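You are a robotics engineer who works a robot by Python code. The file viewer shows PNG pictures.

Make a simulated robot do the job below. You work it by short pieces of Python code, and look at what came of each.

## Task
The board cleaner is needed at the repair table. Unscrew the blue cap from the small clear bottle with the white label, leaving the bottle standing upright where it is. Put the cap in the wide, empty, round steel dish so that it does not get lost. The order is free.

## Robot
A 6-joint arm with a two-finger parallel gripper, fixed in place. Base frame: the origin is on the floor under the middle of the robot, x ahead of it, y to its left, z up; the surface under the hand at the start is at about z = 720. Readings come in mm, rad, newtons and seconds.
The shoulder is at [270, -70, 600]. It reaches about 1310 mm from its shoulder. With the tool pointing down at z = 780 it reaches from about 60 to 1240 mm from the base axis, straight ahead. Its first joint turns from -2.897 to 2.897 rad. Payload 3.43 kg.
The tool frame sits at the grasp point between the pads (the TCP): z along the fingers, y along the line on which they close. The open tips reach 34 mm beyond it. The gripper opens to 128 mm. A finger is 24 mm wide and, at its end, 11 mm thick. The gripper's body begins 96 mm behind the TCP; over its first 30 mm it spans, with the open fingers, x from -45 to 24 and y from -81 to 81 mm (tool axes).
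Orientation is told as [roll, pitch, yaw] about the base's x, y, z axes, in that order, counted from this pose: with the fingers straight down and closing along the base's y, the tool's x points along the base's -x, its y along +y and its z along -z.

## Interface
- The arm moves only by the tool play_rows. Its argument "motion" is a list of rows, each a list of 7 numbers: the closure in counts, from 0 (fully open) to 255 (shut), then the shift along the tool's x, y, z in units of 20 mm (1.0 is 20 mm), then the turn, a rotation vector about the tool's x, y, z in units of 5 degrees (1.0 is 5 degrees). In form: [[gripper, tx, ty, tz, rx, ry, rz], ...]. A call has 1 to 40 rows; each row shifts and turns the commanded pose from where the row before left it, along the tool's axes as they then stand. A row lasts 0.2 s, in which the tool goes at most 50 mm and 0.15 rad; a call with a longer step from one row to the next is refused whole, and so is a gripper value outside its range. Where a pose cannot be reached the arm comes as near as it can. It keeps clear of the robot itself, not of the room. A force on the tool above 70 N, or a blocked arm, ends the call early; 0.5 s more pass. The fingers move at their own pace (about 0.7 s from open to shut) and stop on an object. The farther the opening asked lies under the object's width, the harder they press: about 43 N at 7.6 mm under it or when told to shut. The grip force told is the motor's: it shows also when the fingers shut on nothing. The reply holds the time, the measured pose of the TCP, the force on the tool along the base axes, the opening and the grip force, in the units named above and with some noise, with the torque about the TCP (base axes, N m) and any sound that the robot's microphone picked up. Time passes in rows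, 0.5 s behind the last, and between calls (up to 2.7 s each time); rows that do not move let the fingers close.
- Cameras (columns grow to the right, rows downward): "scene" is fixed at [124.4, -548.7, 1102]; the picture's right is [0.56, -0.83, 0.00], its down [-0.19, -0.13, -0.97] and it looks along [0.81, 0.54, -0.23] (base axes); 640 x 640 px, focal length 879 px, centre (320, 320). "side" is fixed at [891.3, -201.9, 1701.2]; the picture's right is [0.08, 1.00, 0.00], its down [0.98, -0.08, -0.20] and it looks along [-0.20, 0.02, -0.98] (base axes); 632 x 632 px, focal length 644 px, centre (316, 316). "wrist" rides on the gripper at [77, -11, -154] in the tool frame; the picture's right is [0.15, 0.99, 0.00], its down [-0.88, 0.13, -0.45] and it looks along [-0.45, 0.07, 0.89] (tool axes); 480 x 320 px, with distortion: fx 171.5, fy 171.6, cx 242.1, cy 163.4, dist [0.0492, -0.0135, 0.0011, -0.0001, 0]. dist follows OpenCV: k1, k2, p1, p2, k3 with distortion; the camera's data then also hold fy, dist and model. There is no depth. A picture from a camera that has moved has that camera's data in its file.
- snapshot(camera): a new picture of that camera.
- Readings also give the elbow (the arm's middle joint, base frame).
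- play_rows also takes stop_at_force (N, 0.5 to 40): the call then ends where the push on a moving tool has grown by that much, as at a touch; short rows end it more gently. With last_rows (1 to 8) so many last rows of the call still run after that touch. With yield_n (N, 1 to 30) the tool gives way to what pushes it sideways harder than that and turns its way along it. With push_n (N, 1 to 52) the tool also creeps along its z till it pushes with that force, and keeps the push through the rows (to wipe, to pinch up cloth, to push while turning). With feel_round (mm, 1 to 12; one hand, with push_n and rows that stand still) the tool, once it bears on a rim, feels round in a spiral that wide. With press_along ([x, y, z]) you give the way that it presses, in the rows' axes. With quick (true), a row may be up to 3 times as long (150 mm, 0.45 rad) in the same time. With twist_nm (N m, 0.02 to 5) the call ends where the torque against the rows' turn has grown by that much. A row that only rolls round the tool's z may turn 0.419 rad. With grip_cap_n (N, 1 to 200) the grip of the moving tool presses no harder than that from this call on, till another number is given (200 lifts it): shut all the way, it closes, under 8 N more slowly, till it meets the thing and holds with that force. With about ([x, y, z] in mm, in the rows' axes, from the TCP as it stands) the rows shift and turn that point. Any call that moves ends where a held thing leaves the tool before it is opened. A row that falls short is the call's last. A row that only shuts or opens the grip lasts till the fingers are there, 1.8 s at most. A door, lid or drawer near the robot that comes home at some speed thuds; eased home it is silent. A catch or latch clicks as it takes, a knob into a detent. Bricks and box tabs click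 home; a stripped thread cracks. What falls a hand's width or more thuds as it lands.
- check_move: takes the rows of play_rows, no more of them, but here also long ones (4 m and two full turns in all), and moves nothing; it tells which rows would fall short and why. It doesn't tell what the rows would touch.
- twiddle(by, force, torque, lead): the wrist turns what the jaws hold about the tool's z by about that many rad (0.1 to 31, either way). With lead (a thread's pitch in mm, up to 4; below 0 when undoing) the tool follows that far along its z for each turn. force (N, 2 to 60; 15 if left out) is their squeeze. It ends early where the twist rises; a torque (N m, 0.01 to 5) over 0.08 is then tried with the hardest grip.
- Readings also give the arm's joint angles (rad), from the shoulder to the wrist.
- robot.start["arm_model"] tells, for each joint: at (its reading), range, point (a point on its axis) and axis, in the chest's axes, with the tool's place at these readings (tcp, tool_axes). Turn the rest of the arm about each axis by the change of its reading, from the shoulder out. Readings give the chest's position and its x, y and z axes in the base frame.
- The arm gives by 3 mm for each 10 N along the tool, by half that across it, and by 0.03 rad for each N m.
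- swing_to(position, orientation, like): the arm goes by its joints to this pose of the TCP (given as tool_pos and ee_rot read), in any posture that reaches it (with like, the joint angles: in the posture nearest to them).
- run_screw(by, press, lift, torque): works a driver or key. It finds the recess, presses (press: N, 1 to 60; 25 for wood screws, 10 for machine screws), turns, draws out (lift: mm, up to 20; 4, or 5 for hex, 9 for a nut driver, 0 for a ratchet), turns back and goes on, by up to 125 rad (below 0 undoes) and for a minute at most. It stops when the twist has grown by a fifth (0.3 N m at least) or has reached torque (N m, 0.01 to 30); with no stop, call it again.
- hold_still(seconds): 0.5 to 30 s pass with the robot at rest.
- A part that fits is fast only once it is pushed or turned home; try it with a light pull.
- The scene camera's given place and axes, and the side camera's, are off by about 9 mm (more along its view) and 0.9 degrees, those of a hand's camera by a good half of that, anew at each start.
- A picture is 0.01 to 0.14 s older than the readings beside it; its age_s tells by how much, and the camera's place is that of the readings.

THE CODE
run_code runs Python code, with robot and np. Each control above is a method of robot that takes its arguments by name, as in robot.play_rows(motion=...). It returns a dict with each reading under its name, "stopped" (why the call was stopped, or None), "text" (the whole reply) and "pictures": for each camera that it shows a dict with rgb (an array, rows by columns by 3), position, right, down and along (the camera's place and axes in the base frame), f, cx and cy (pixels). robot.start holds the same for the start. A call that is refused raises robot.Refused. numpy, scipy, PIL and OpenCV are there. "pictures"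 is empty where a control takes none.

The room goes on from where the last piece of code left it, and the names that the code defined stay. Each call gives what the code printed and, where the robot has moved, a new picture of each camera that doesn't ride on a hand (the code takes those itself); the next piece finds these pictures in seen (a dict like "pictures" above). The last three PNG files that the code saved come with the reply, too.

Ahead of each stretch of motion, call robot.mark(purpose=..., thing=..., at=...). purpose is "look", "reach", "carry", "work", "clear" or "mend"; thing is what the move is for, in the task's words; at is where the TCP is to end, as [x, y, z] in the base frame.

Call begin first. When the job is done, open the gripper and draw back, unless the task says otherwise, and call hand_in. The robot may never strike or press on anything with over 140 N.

Request:
begin()

```text
The code runs in /workdir/runs/start0.
t: 0.0
tool_pos: [711.0, 111.3, 983.7]
ee_rot: [0.001, -0.001, 0.002]
contact_force: [1.0, -0.4, -0.1]
wrist_torque: [-0.03, 0.01, -0.05]
opening: 127.8
grip_force: 0.1
joint angles: [-0.393, -0.098, 0.0, 1.635, -0.002, 1.602, 0.394]
elbow: [262.6, -72.6, 1173.3]
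chest position: [271.7, -0.2, 598.0]
chest axes: [[1.0, -0.0002, -0.0014], [0.0002, 1.0, 0.0004], [0.0014, -0.0004, 1.0]]
at 0 s; pictures: scene, side
```

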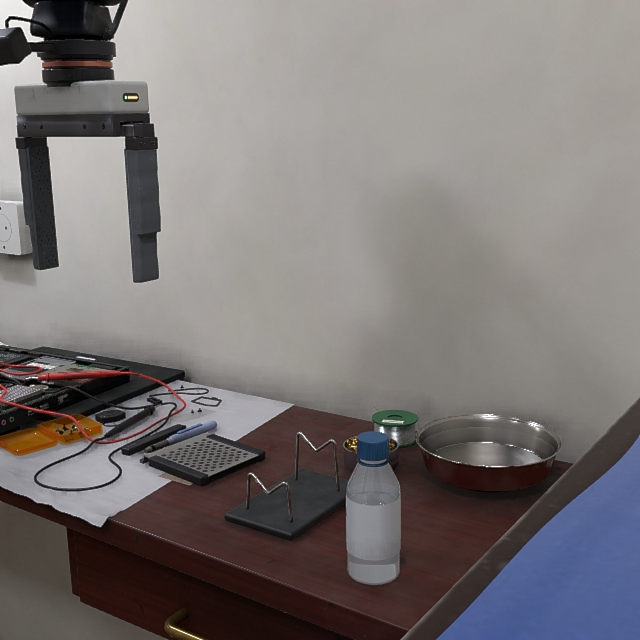

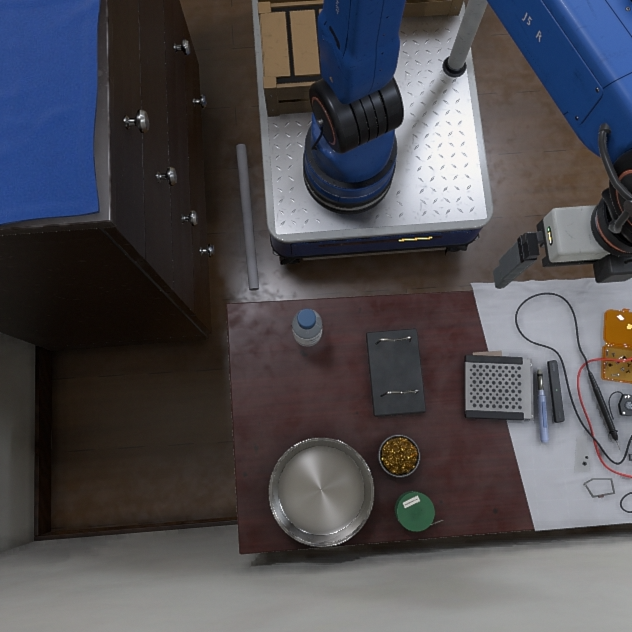

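```python
from PIL import Image
import cv2
s=robot.start
for k,v in s.items():
    if k!='pictures': print(k,v)
for k,p in s['pictures'].items():
    print(k,{a:b for a,b in p.items() if a!='rgb'})
w=robot.snapshot(camera='wrist')
print(w.keys())
pw=w['pictures']['wrist']
print({a:b for a,b in pw.items() if a!='rgb'})
def crop(p,box,sc,name):
    Image.fromarray(p['rgb']).crop(box).resize(((box[2]-box[0])*sc,(box[3]-box[1])*sc),Image.BICUBIC).save(name)
crop(pw,(0,0,480,320),2,'w.png')
crop(s['pictures']['scene'],(320,390,580,600),4,'a.png')
crop(s['pictures']['side'],(220,280,460,560),4,'b.png')
```

```text
stopped None
text t: 0.0
tool_pos: [711.0, 111.3, 983.7]
ee_rot: [0.001, -0.001, 0.002]
contact_force: [1.0, -0.4, -0.1]
wrist_torque: [-0.03, 0.01, -0.05]
opening: 127.8
grip_force: 0.1
joint angles: [-0.393, -0.098, 0.0, 1.635, -0.002, 1.602, 0.394]
elbow: [262.6, -72.6, 1173.3]
chest position: [271.7, -0.2, 598.0]
chest axes: [[1.0, -0.0002, -0.0014], [0.0002, 1.0, 0.0004], [0.0014, -0.0004, 1.0]]
t 0.0
tool_pos [711.0, 111.3, 983.7]
ee_rot [0.001, -0.001, 0.002]
contact_force [1.0, -0.4, -0.1]
wrist_torque [-0.03, 0.01, -0.05]
opening 127.8
grip_force 0.1
joint angles [-0.393, -0.098, 0.0, 1.635, -0.002, 1.602, 0.394]
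elbow [262.6, -72.6, 1173.3]
chest position [271.7, -0.2, 598.0]
chest axes [[1.0, -0.0002, -0.0014], [0.0002, 1.0, 0.0004], [0.0014, -0.0004, 1.0]]
arm_model {'at': [-0.39357, -0.09809, 0.0, 1.63485, -0.00175, 1.60291, 0.3941], 'range': [[-2.86234, 2.86234], [-1.46608, 2.05949], [0.0, 0.0], [0.03491, 2.56563], [-2.86234, 2.86234], [-2.00713, 2.00713], [-3.00197, 3.00197]], 'point': [[-0.6, -69.8, -163.4], [-0.8, -69.8, 1.6], [-16.6, -76.2, 172.5], [-12.1, -73.9, 575.6], [130.4, -14.7, 626.0], [436.4, 112.4, 637.7], [436.7, 112.3, 567.7]], 'axis': [[0.0014, -0.0004, -1.0], [-0.3835, 0.9236, -0.0009], [0.0, 0.0, 0.0], [-0.3835, 0.9236, -0.0009], [0.923, 0.3833, 0.0352], [-0.3834, 0.9236, -0.0026], [0.0038, -0.0013, -1.0]], 'slides': [False, False, False, False, False, False, False], 'tcp': [437.4, 112.1, 386.7], 'tool_axes': [[-1.0, 0.0007, -0.0038], [0.0007, 1.0, -0.0013], [0.0038, -0.0013, -1.0]]}
scene {'position': array([ 124.4, -548.7, 1102. ]), 'right': array([ 0.5558, -0.8313,  0.    ]), 'down': array([-0.1945, -0.13  , -0.9722]), 'along': array([ 0.8082,  0.5404, -0.234 ]), 'f': 879.2, 'cx': 320.0, 'cy': 320.0, 'age_s': 0.098}
wrist {'position': array([ 632.8,  100.3, 1136.2]), 'right': array([-0.1439,  0.9897, -0.0012]), 'down': array([0.88  , 0.1284, 0.4573]), 'along': array([ 0.4528,  0.0648, -0.8893]), 'f': 171.5, 'cx': 242.1, 'cy': 163.4, 'fy': 171.6, 'dist': array([ 0.0492, -0.0135,  0.0011, -0.0001,  0.    ]), 'model': 'radial', 'age_s': 0.045}
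side {'position': array([ 891.3, -201.9, 1701.2]), 'right': array([0.0804, 0.9968, 0.    ]), 'down': array([ 0.9774, -0.0788, -0.1962]), 'along': array([-0.1956,  0.0158, -0.9806]), 'f': 644.2, 'cx': 316.0, 'cy': 316.0, 'age_s': 0.07}
dict_keys(['stopped', 'text', 'taken', 'pictures'])
{'position': array([ 632.8,  100.3, 1136.2]), 'right': array([-0.1439,  0.9897, -0.0012]), 'down': array([0.88  , 0.1284, 0.4573]), 'along': array([ 0.4528,  0.0648, -0.8893]), 'f': 171.5, 'cx': 242.1, 'cy': 163.4, 'fy': 171.6, 'dist': array([ 0.0492, -0.0135,  0.0011, -0.0001,  0.    ]), 'model': 'radial', 'age_s': 0.045}
at 0 s; pictures: w.png, a.png, b.png
```

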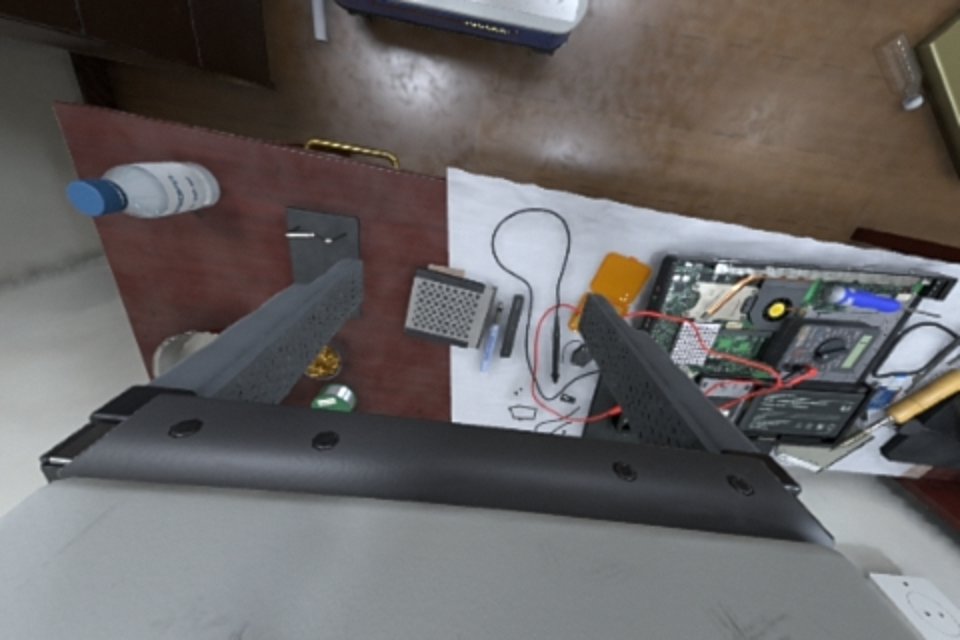

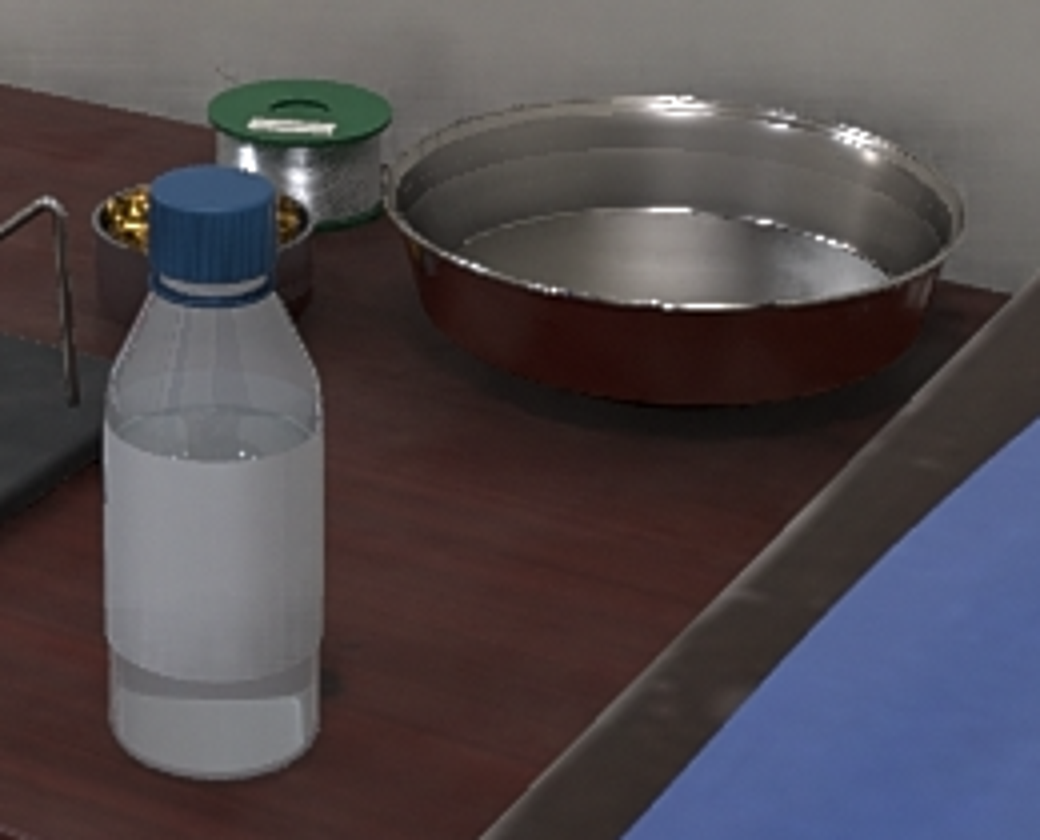

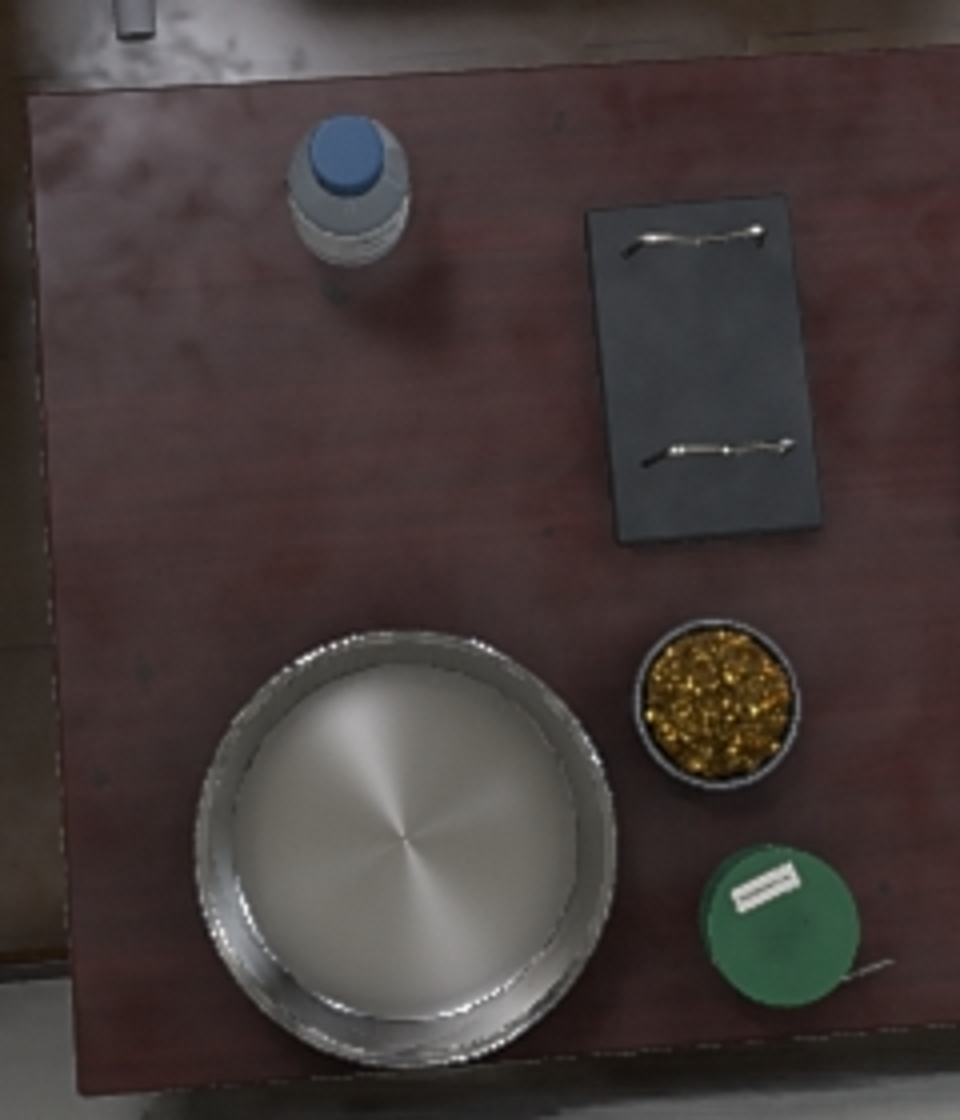

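```python
from scipy.spatial.transform import Rotation as Rot
P0=dict(s['pictures']); P0['wrist']=pw
def ray(p,u,v):
    if 'dist' in p:
        K=np.array([[p['f'],0,p['cx']],[0,p['fy'],p['cy']],[0,0,1]])
        x,y=cv2.undistortPointsIter(np.array([[[u,v]]],float),K,np.array(p['dist']),None,None,(3,100,1e-9))[0,0]
    else: x,y=(u-p['cx'])/p['f'],(v-p['cy'])/p['f']
    d=x*p['right']+y*p['down']+p['along']
    return np.array(p['position']),d/np.linalg.norm(d)
def proj(p,X):
    X=np.atleast_2d(X)-p['position']
    c=np.c_[X@p['right'],X@p['down'],X@p['along']]
    if 'dist' in p:
        K=np.array([[p['f'],0,p['cx']],[0,p['fy'],p['cy']],[0,0,1]])
        return cv2.projectPoints(c,np.zeros(3),np.zeros(3),K,np.array(p['dist']))[0][:,0]
    return c[:,:2]/c[:,2:]*p['f']+[p['cx'],p['cy']]
def tri(rs):
    A=sum(np.eye(3)-np.outer(d,d) for o,d in rs); b=sum((np.eye(3)-np.outer(d,d))@o for o,d in rs)
    X=np.linalg.solve(A,b)
    return X.round(1),[round(np.linalg.norm(np.cross(X-o,d)),1) for o,d in rs]
def onz(p,u,v,z):
    o,d=ray(p,u,v); return (o+d*(z-o[2])/d[2]).round(1)
sc,sd=P0['scene'],P0['side']
print('cap',tri([ray(sc,373.25,437),ray(sd,306.75,317.5)]),tri([ray(sc,373.25,437),ray(sd,306.75,317.5),ray(pw,42.5,99)]))
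print('spool',tri([ray(sc,395.2,417.5),ray(sd,415.5,512.5)]))
print('dish',tri([ray(sc,488.7,439.5),ray(sd,321.5,492.3)]))
print('bottle base',onz(sc,373.5,570,720))
print('paper corner',onz(sd,471,283,720),onz(pw,224,84,720))
print('table corner',onz(sd,227,304,720),onz(pw,26.5,50.5,720),tri([ray(sd,227,304),ray(pw,26.5,50.5)]))
for sg in(-1,1):
    X=np.array([711,111.3+sg*69.5,983.7-34]); print(proj(sc,X),proj(sd,X),proj(pw,X))
crop(sc,(0,100,200,300),5,'a.png'); crop(sd,(470,190,632,310),6,'b.png'); crop(pw,(20,60,140,130),8,'w.png')
```

```text
cap (array([ 720.5, -201.9,  836.4]), [np.float64(1.3), np.float64(1.3)]) (array([ 718.1, -203.7,  838.5]), [np.float64(1.4), np.float64(3.6), np.float64(3.3)])
spool (array([998.1, -69.8, 743.8]), [np.float64(2.2), np.float64(2.2)])
dish (array([ 959.1, -203.1,  757.3]), [np.float64(4.0), np.float64(4.0)])
bottle base [ 713.2 -209.8  720. ]
paper corner [662.5  60.6 720. ] [657.1  63.3 720. ]
table corner [ 665.4 -322.9  720. ] [ 657.4 -327.   720. ] (array([ 661.3, -324.2,  720.4]), [np.float64(4.3), np.float64(4.3)])
[[145.13222868 274.60699551]] [[505.61798131 276.16741394]] [[181.86124948 142.45532542]]
[[ 47.27630066 260.80377677]] [[619.7748974  267.21307763]] [[299.40655881 158.29659699]]
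at 0 s; pictures: a.png, b.png, w.png
```

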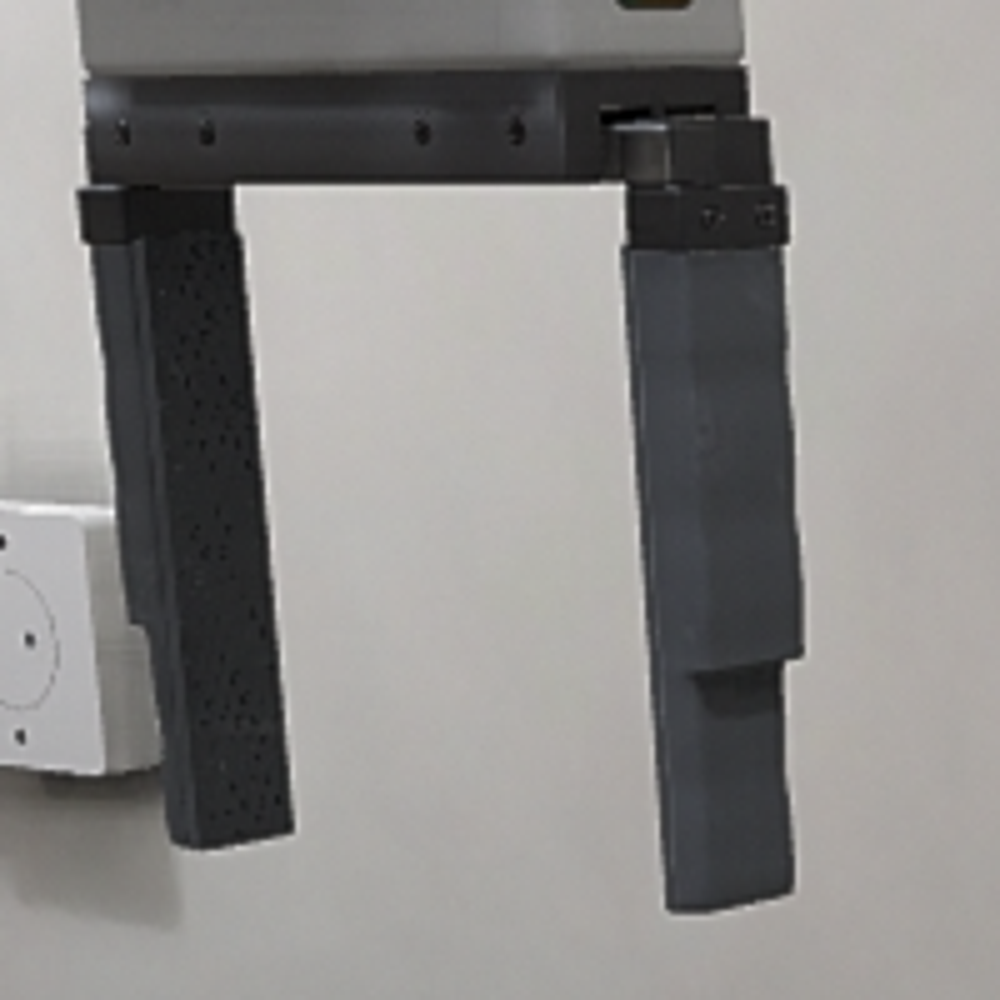

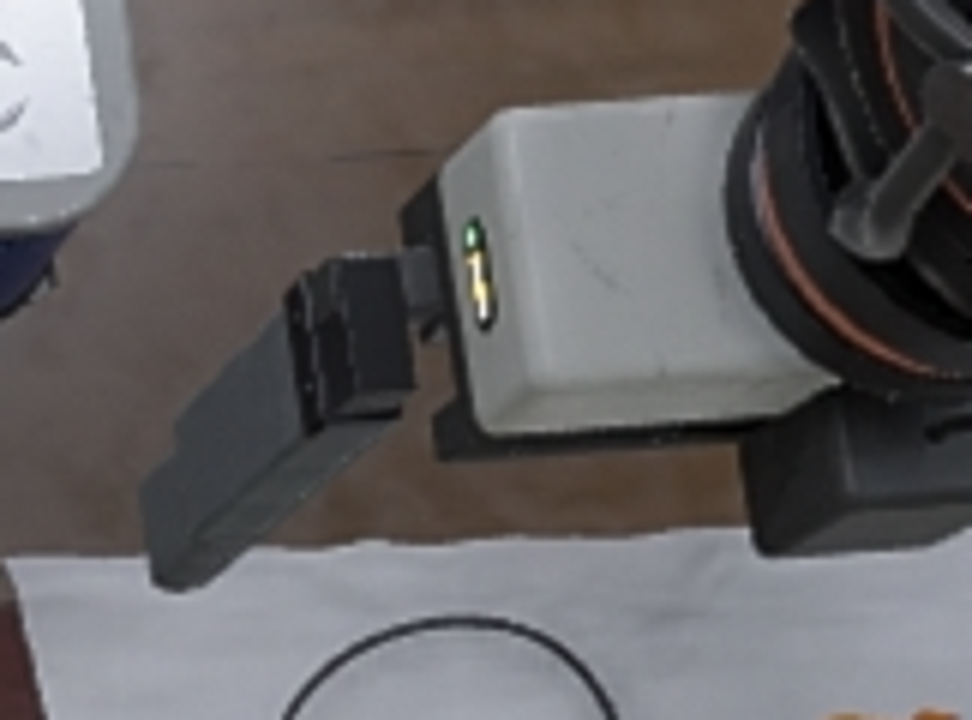

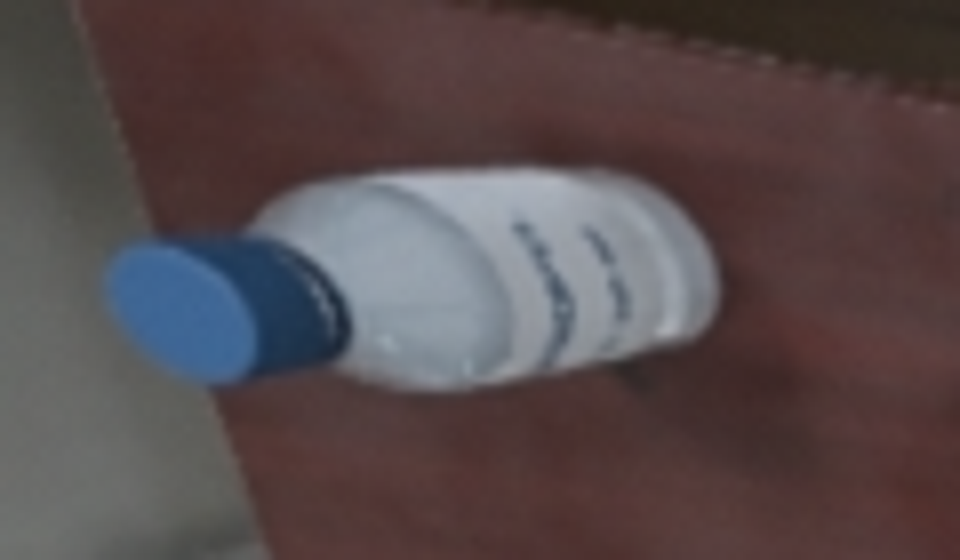

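```python
R0=np.diag([-1.,1,-1])
def Rof(e): return Rot.from_euler('xyz',e).as_matrix()@R0
def rows_from(p,R,poses,gs):
    rows=[];p=np.array(p,float)
    for (q,Q),g in zip(poses,gs):
        t=R.T@(np.array(q)-p)/20; r=Rot.from_matrix(R.T@Q).as_rotvec()/np.radians(5)
        rows.append([float(g),*map(float,t),*map(float,r)]); p=np.array(q,float);R=Q
    return rows
def ease(n,k=3):
    v=np.minimum(1,np.minimum(np.arange(1,n+1),np.arange(n,0,-1))/(k+1)); return np.cumsum(v)/v.sum()
def line(cur,p1,e1,g0,g1,n,k=3,e0=None):
    p0=np.array(cur['tool_pos']);e0=np.array(cur['ee_rot'] if e0 is None else e0)
    u=ease(n,k)
    return rows_from(p0,Rof(e0),[(p0+(np.array(p1)-p0)*a,Rof(e0+(np.array(e1)-e0)*a)) for a in u],[round(g0+(g1-g0)*a) for a in u])
tgt=[718,-202,908]
rows=line(s,tgt,[0,0,-3.10],0,155,25)
c=robot.check_move(motion=rows); print(c['text'])
```

```text
every row is in reach
at 0 s; pictures: scene, side
```

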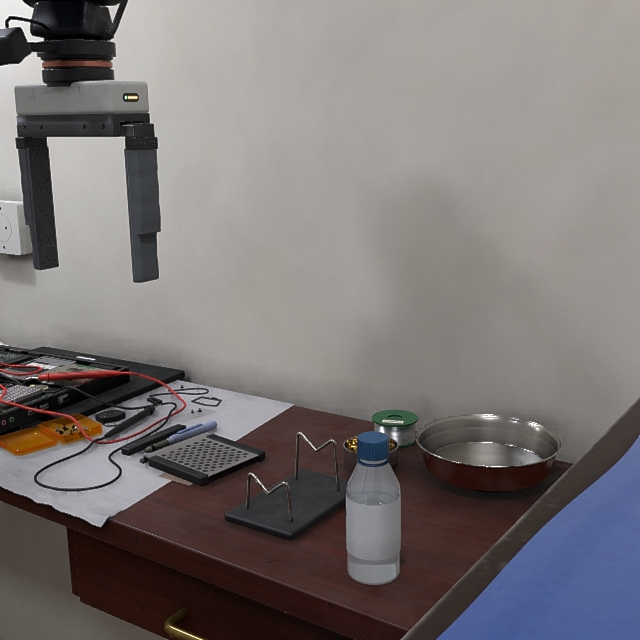

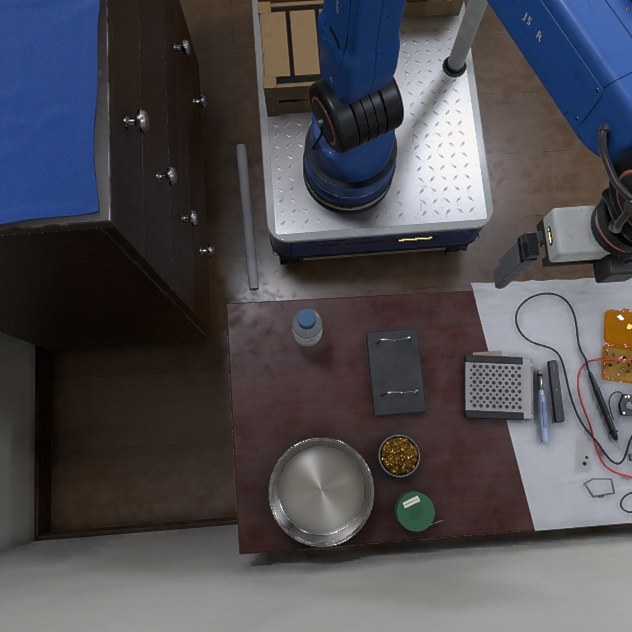

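```python
def avg(cam,n=4):
    ps=[robot.snapshot(camera=cam)['pictures'][cam] for _ in range(n)]
    p=dict(ps[-1]); p['rgb']=np.mean([q['rgb'] for q in ps],0).round().astype(np.uint8); return p
robot.mark(purpose='reach',thing='blue cap of the bottle',at=tgt)
r=robot.play_rows(motion=rows); print(r['text'])
r1=r
P1={c:avg(c) for c in('scene','side','wrist')}
print({a:b for a,b in P1['wrist'].items() if a!='rgb'})
crop(P1['wrist'],(0,0,480,320),2,'w.png'); crop(P1['scene'],(310,340,440,490),7,'a.png'); crop(P1['wrist'],(190,80,300,190),9,'b.png')
```

```text
t: 6.3
tool_pos: [714.5, -201.6, 910.1]
ee_rot: [0.002, -0.004, -3.097]
contact_force: [1.1, 0.7, -0.2]
wrist_torque: [0.02, 0.04, 0.0]
opening: 50.1
grip_force: 0.0
joint angles: [0.286, -0.127, 0.0, 1.81, -0.005, 1.459, 2.812]
elbow: [242.8, -60.7, 1175.2]
joints allow a turn about the tool's z of: [0.175, -5.76]
chest position: [271.7, -0.5, 598.0]
chest axes: [[1.0, 0.0, -0.0014], [0.0, 1.0, 0.0009], [0.0014, -0.0009, 1.0]]
{'position': array([ 791.6, -186.7, 1063.4]), 'right': array([ 0.1901, -0.9818,  0.0034]), 'down': array([-0.8728, -0.1674,  0.4583]), 'along': array([-0.4494, -0.09  , -0.8888]), 'f': 171.5, 'cx': 242.1, 'cy': 163.4, 'fy': 171.6, 'dist': array([ 0.0492, -0.0135,  0.0011, -0.0001,  0.    ]), 'model': 'radial', 'age_s': 0.041}
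at 6 s; pictures: scene, side, w.png, a.png, b.png
```

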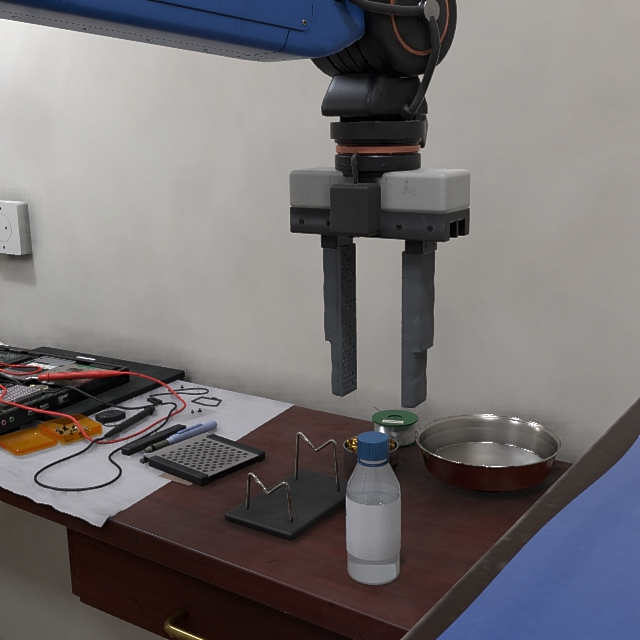

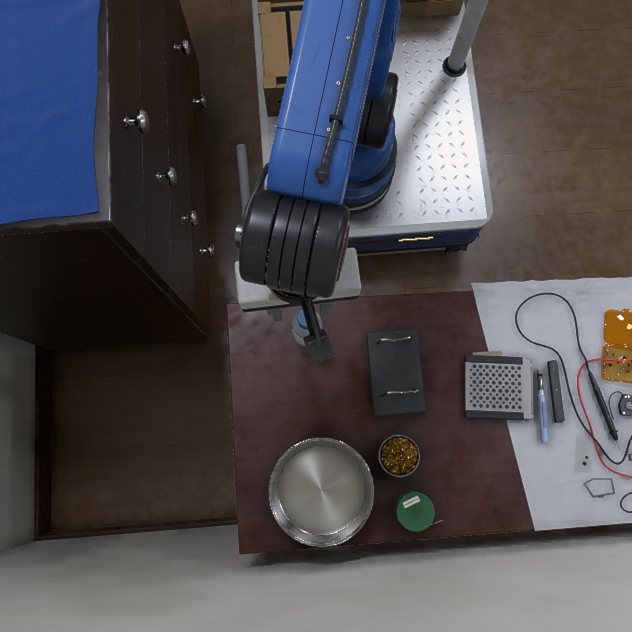

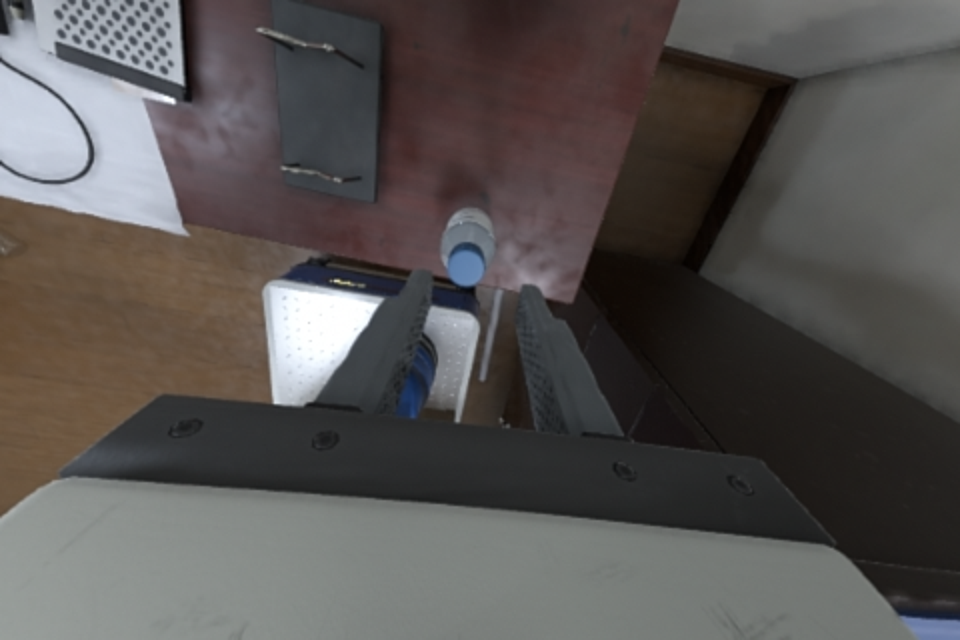

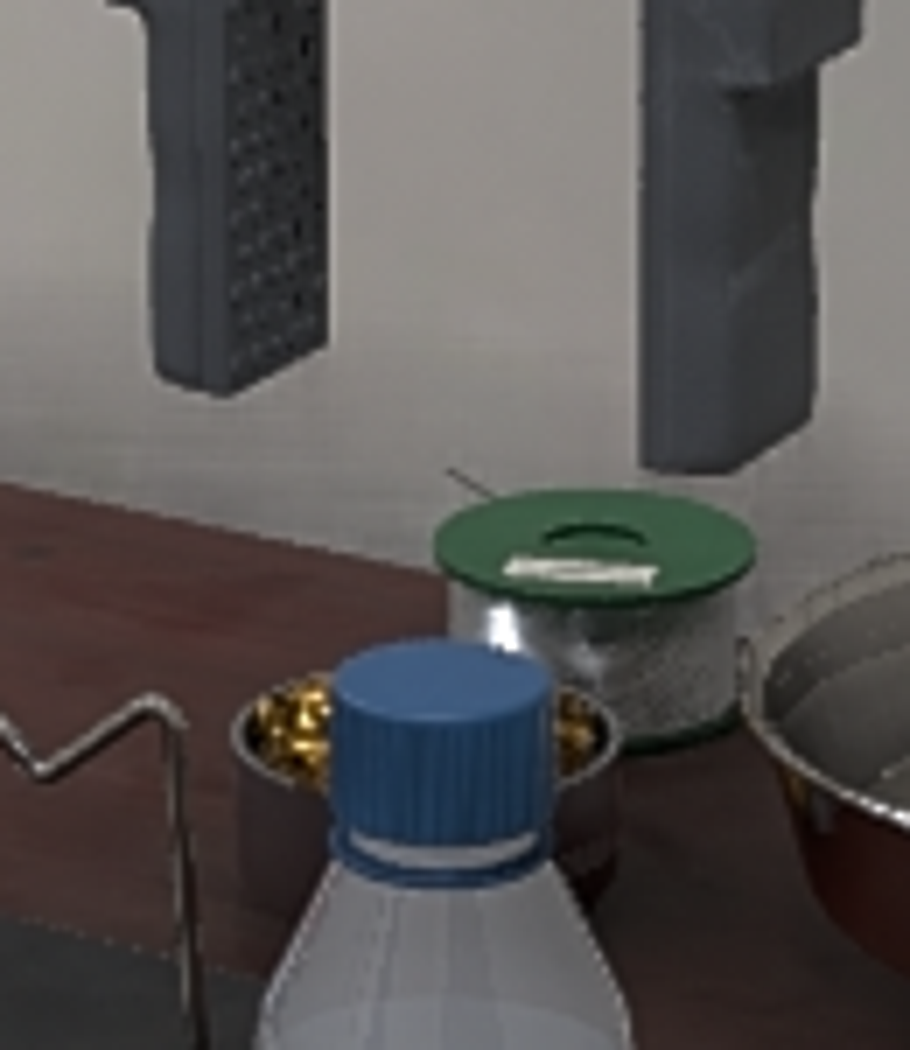

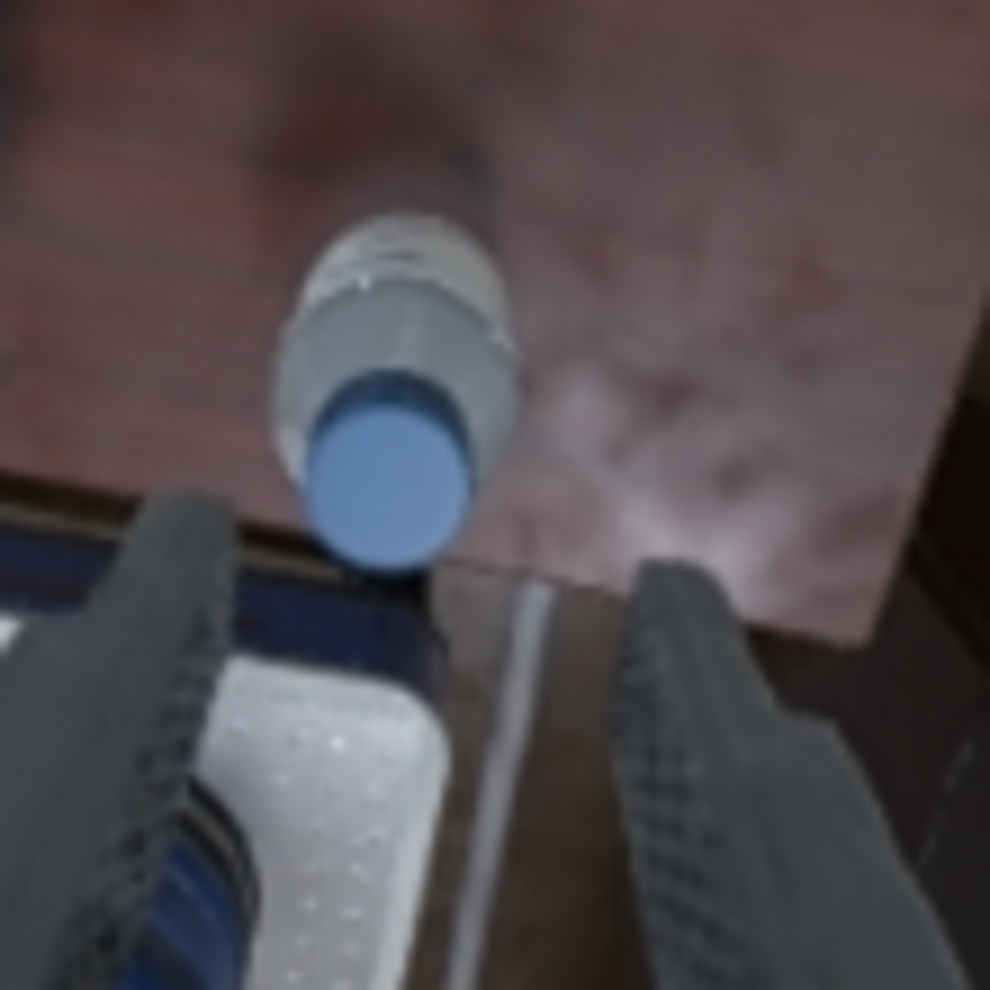

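```python
def cropg(p,box,sc,name,g=0.6):
    a=(255*(p['rgb']/255.)**g).astype(np.uint8)
    Image.fromarray(a).crop(box).resize(((box[2]-box[0])*sc,(box[3]-box[1])*sc),Image.BICUBIC).save(name)
cropg(P1['wrist'],(60,0,210,130),7,'a.png'); cropg(pw,(130,70,320,190),6,'b.png'); cropg(P1['scene'],(130,390,360,550),5,'w.png')
```

```text
at 6 s; pictures: a.png, b.png, w.png
```

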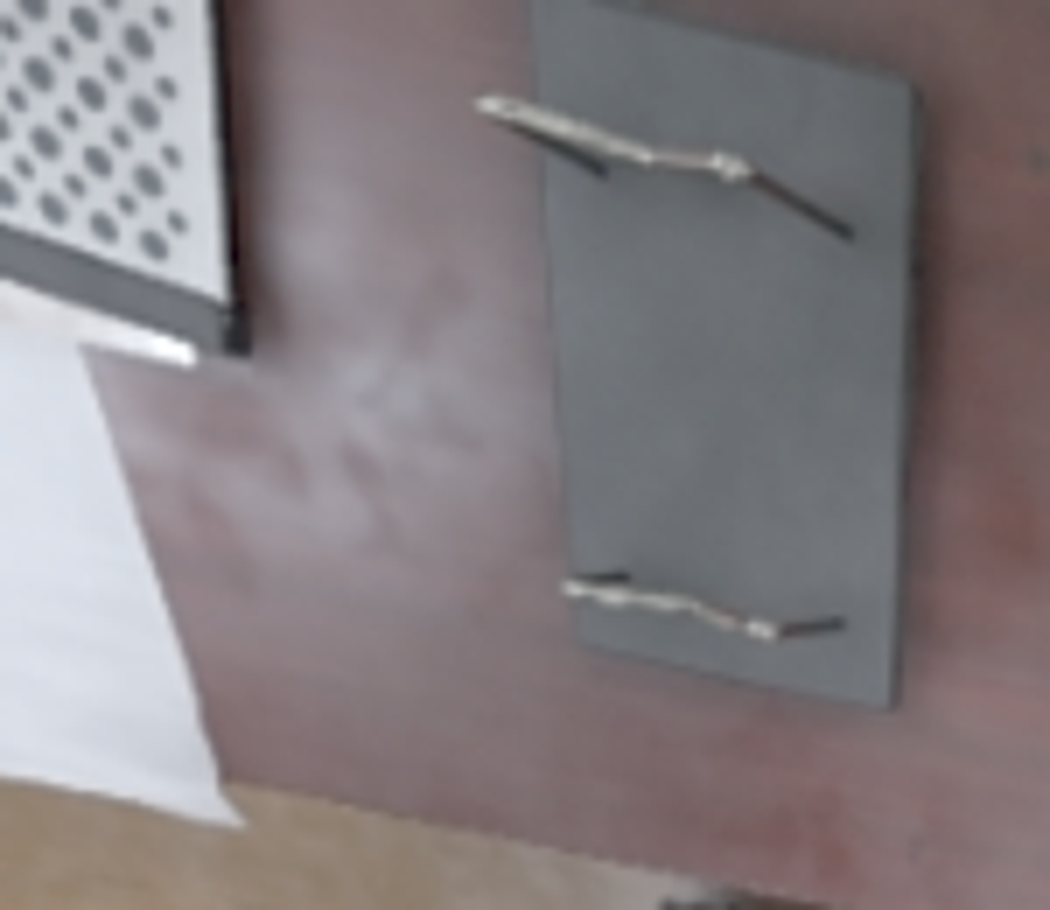

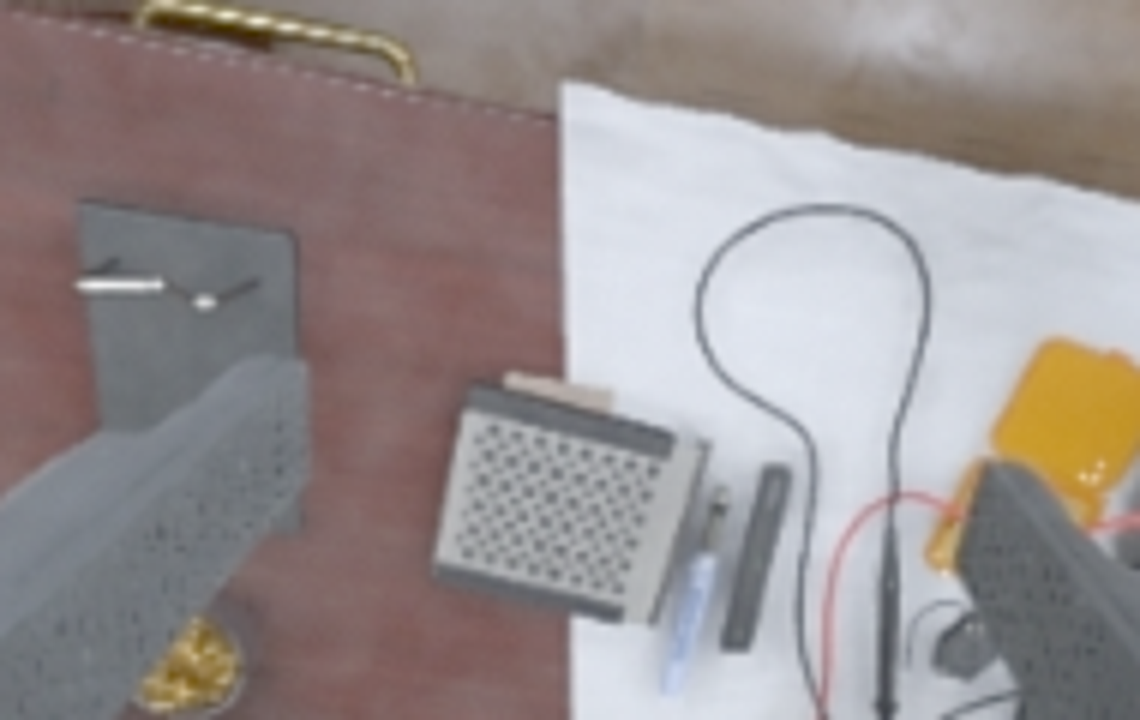

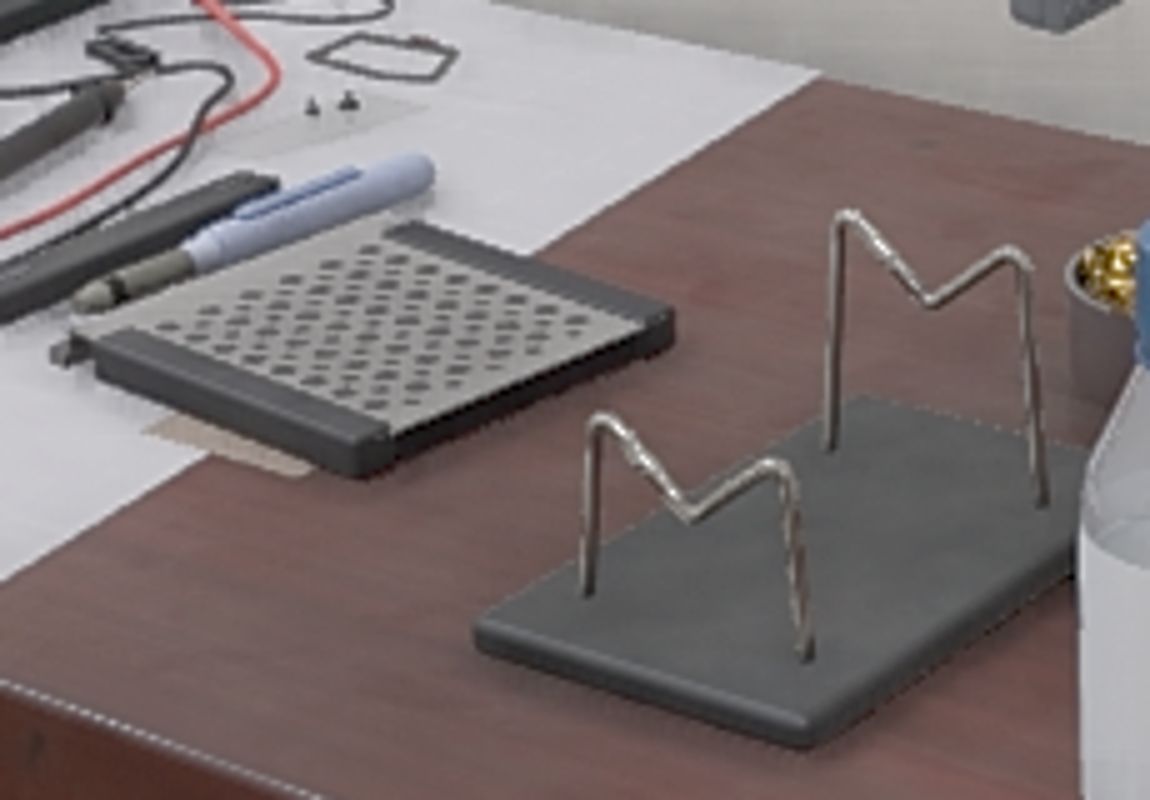

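```python
cropg(P1['side'],(350,270,550,440),6,'a.png'); cropg(pw,(15,40,135,120),8,'b.png')
```

```text
at 6 s; pictures: a.png, b.png
```

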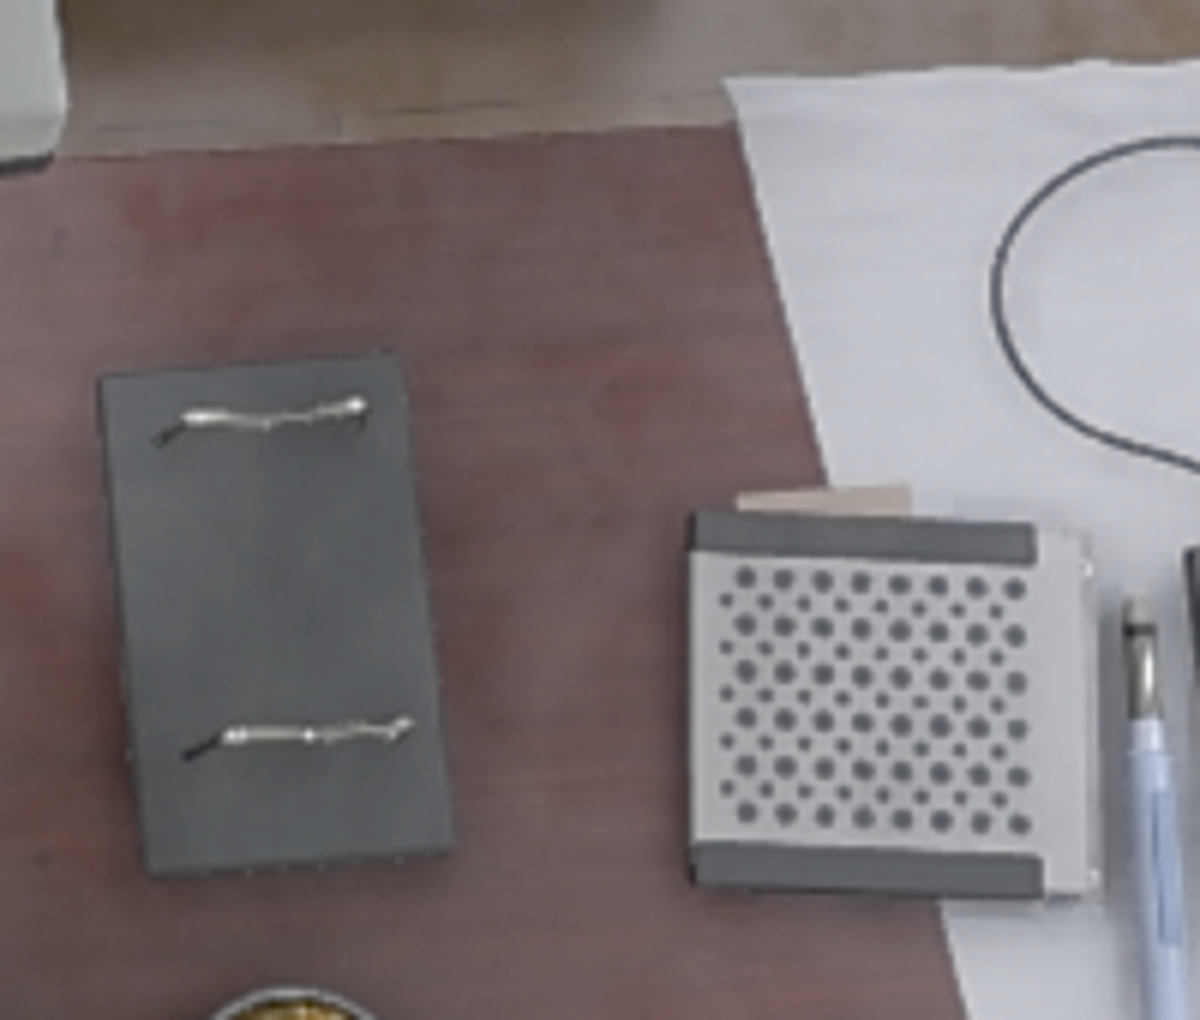

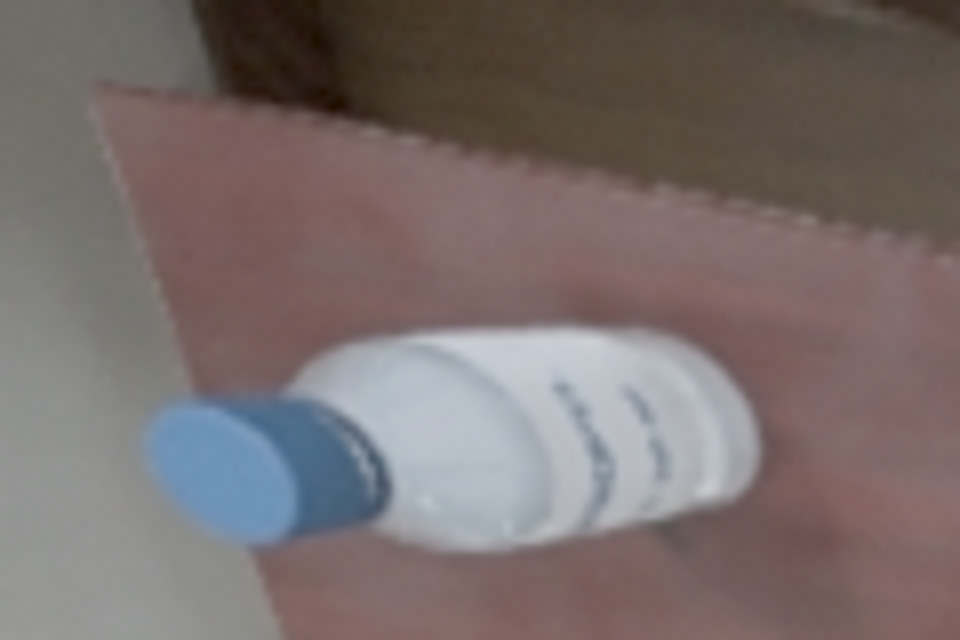

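```python
from scipy.optimize import least_squares
def C(x0,y0,k): return lambda u,v:(x0+u/k,y0+v/k)
w1=C(60,0,7);w0=C(130,70,6);S=C(130,390,5);D=C(350,270,6);w0b=C(15,40,8);w1b=C(190,80,9);Sb=C(310,340,7);Sc=C(0,100,5);Db=C(220,280,4);Sd=C(320,390,4);Dc=C(470,190,6)
obs={
'cap':{'w0':w0b(222,471),'w1':w1b(389,487),'scene':Sb(443,681),'side':Db(347,149)},
'tcorner':{'w0':w0b(88,85),'w1':w1b(868,648),'side':Db(26,96)},
'paper':{'w0':w0(562,80),'w1':w1(247,827),'side':D(722,79)},
'tape1':{'w0':w0(505,372),'w1':w1(195,366),'side':D(737,493),'scene':S(297,478)},
'hole':{'w0':w0(492,429),'w1':w1(153,244),'side':D(746,577),'scene':S(377,404)},
'f1':{'w0':w0(118,261),'w1':w1(845,623),'side':D(155,442),'scene':S(806,658)},
'f2':{'w0':w0(259,282),'w1':w1(629,577),'side':D(361,428),'scene':S(587,595)},
'f3':{'w1':w1(853,236),'side':D(186,755),'scene':S(1042,504)},
'f4':{'w1':w1(607,175),'scene':S(829,449)},
'spool':{'scene':Sb(595,545),'side':Db(783,931)},
'pback':{'scene':S(822,75),'side':(534.5,530.5)},
}
# finger corners (tool frame), per pose
fo=[('scene',1,(-12,-25.05,34),Sb(226,397)),('scene',1,(12,-25.05,34),Sb(328,345)),('scene',1,(-12,25.05,34),Sb(641,466)),
('scene',0,(12,63.9,34),Sc(198,851)),('scene',0,(-12,63.9,34),Sc(295,833)),('scene',0,(12,-63.9,34),Sc(667,910)),
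('w1',1,(12,-25.05,34),w1b(232,499)),('w1',1,(12,25.05,34),w1b(640,557)),
('w0',0,(12,-63.9,34),w0(305,360)),('w0',0,(12,63.9,34),w0(985,458)),
('side',0,(-12,-63.9,34),Dc(200,588))]
poses={0:s,1:r1}
base={'w0':pw,'w1':P1['wrist'],'scene':sc,'side':sd}
def adj(p,x,Rt=np.eye(3)):
    q=dict(p);M=Rot.from_rotvec(Rt@x[3:]).as_matrix()
    q['position']=p['position']+Rt@x[:3]
    for k in('right','down','along'):q[k]=M@p[k]
    return q
def solve():
    names=list(obs); nw=len(poses)
    def cams(x):
        c={'scene':adj(sc,x[0:6]),'side':adj(sd,x[6:12])}
        for i in poses: c['w%d'%i]=adj(adj(base['w%d'%i],x[12:18],Rof(poses[i]['ee_rot'])),np.r_[0,0,0,x[19+3*i:22+3*i]])
        return c
    n0=19+3*nw
    def res(x):
        c=cams(x);o=[]
        for i,n in enumerate(names):
            for k,uv in obs[n].items(): o+=list((proj(c[k],x[n0+3*i:n0+3+3*i])[0]-uv)/(0.2 if n=='cap' else 0.4))
        for k,i,t,uv in fo:
            t=np.array(t,float);t[0]*=1+x[18]
            o+=list((proj(c[k],np.array(poses[i]['tool_pos'])+Rof(poses[i]['ee_rot'])@t)[0]-uv)/0.5)
        o+=list(x[:n0]/np.r_[[6]*3,[.012]*3,[6]*3,[.012]*3,[3.5]*3,[.007]*3,.1,[.002]*3*nw])
        return np.array(o)
    x0=np.r_[np.zeros(n0),np.concatenate([tri([ray(base[k],*uv) for k,uv in obs[n].items()])[0] for n in names])]
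    f=least_squares(res,x0,loss='soft_l1',x_scale='jac'); sg=np.sqrt(np.diag(np.linalg.inv(f.jac.T@f.jac)))
    print(f.x[:n0].round(3)); print(f.fun.round(1))
    for i,n in enumerate(names): print(n,f.x[n0+3*i:n0+3+3*i].round(1),sg[n0+3*i:n0+3+3*i].round(1))
    return f.x,cams(f.x)
np.set_printoptions(suppress=True,linewidth=150)
X,cm=solve()
print('dish',tri([ray(cm['scene'],488.7,439.5),ray(cm['side'],321.5,492.3)]))
```

```text
[12.842 13.961 -4.642  0.017  0.007 -0.003  3.226  5.259  8.602  0.001  0.004 -0.    -3.09   4.004  1.052 -0.006  0.003 -0.004 -0.023  0.001 -0.001
  0.001  0.001 -0.001 -0.   ]
[ 0.1  0.   0.4  0.5 -0.4 -0.  -0.2  0.8  0.2  0.1  1.   0.5  0.3 -0.1 -0.1  0.2  0.1 -0.   0.1 -0.2  0.6  0.1  0.1  0.  -0.3  0.  -0.  -0.1  0.3
  0.5  0.5 -0.3 -0.3 -0.2 -0.4 -0.2 -0.7 -0.7 -1.4  0.4  1.3  0.2  0.9  0.2 -0.2 -0.3 -1.7 -0.5 -0.5 -0.3  0.2  0.2 -0.2 -0.4 -0.1 -0.6  0.2  0.1
 -0.3  0.1  0.2  0.1 -0.4 -0.  -0.4  0.2 -0.3 -0.  -0.2  0.2  1.7  0.6  0.8 -0.3 -3.4 -0.1  1.4  0.1  0.1 -0.  -1.1 -0.5  1.8 -0.4 -1.4 -0.8  0.6
  1.  -0.8 -0.2  2.4 -1.2  2.1  2.3 -0.8  1.5  0.6 -0.3  0.5  0.9  1.4  0.1  0.3 -0.  -0.9  1.1  0.3 -0.9  0.4 -0.5 -0.2  0.6 -0.6  0.3  0.4 -0.7
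 -0.1]
cap [ 718.4 -194.9  840. ] [0.5 0.5 0.4]
tcorner [ 661.8 -318.9  717.4] [1.  1.4 1.9]
paper [658.7  69.4 715.8] [0.8 0.9 1.7]
tape1 [769.7  57.6 720.1] [0.7 0.8 1.1]
hole [792.3  54.8 729.1] [0.8 0.8 1.1]
f1 [745.6 -90.8 727.3] [0.7 0.7 0.9]
f2 [745.8 -38.6 727. ] [0.6 0.6 0.9]
f3 [825.4 -91.7 727.6] [0.8 0.8 1.1]
f4 [824.7 -40.1 728.1] [0.8 0.9 1.2]
spool [997.6 -61.1 746.3] [1.3 1.3 1.7]
pback [1039.5  113.9  719.6] [1.6 1.6 2.1]
dish (array([ 957.8, -194.3,  758.8]), [np.float64(0.9), np.float64(0.9)])
at 6 s; pictures: none, as the robot has not moved
```

```python
tgt=[718.4,-194.9,860.5]
robot.mark(purpose='reach',thing='blue cap of the bottle',at=tgt)
r=robot.play_rows(motion=line(r,tgt,[0,0,-3.097],155,155,7,k=2)); print(r['text'])
r2=r
P2={c:avg(c) for c in('scene','side','wrist')}
crop(P2['scene'],(310,360,440,510),7,'a.png'); crop(P2['wrist'],(190,80,300,190),9,'b.png')
```

```text
t: 8.0
tool_pos: [718.2, -196.7, 860.9]
ee_rot: [-0.003, 0.003, -3.107]
contact_force: [-0.7, 0.1, 0.3]
wrist_torque: [0.04, 0.01, 0.03]
opening: 50.1
grip_force: 0.0
joint angles: [0.274, -0.117, 0.0, 1.902, 0.002, 1.353, 2.831]
elbow: [250.4, -64.3, 1175.5]
joints allow a turn about the tool's z of: [0.175, -5.76]
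chest position: [271.7, -0.5, 598.0]
chest axes: [[1.0, 0.0, -0.0014], [0.0, 1.0, 0.0009], [0.0014, -0.0009, 1.0]]
at 8 s; pictures: scene, side, a.png, b.png
```

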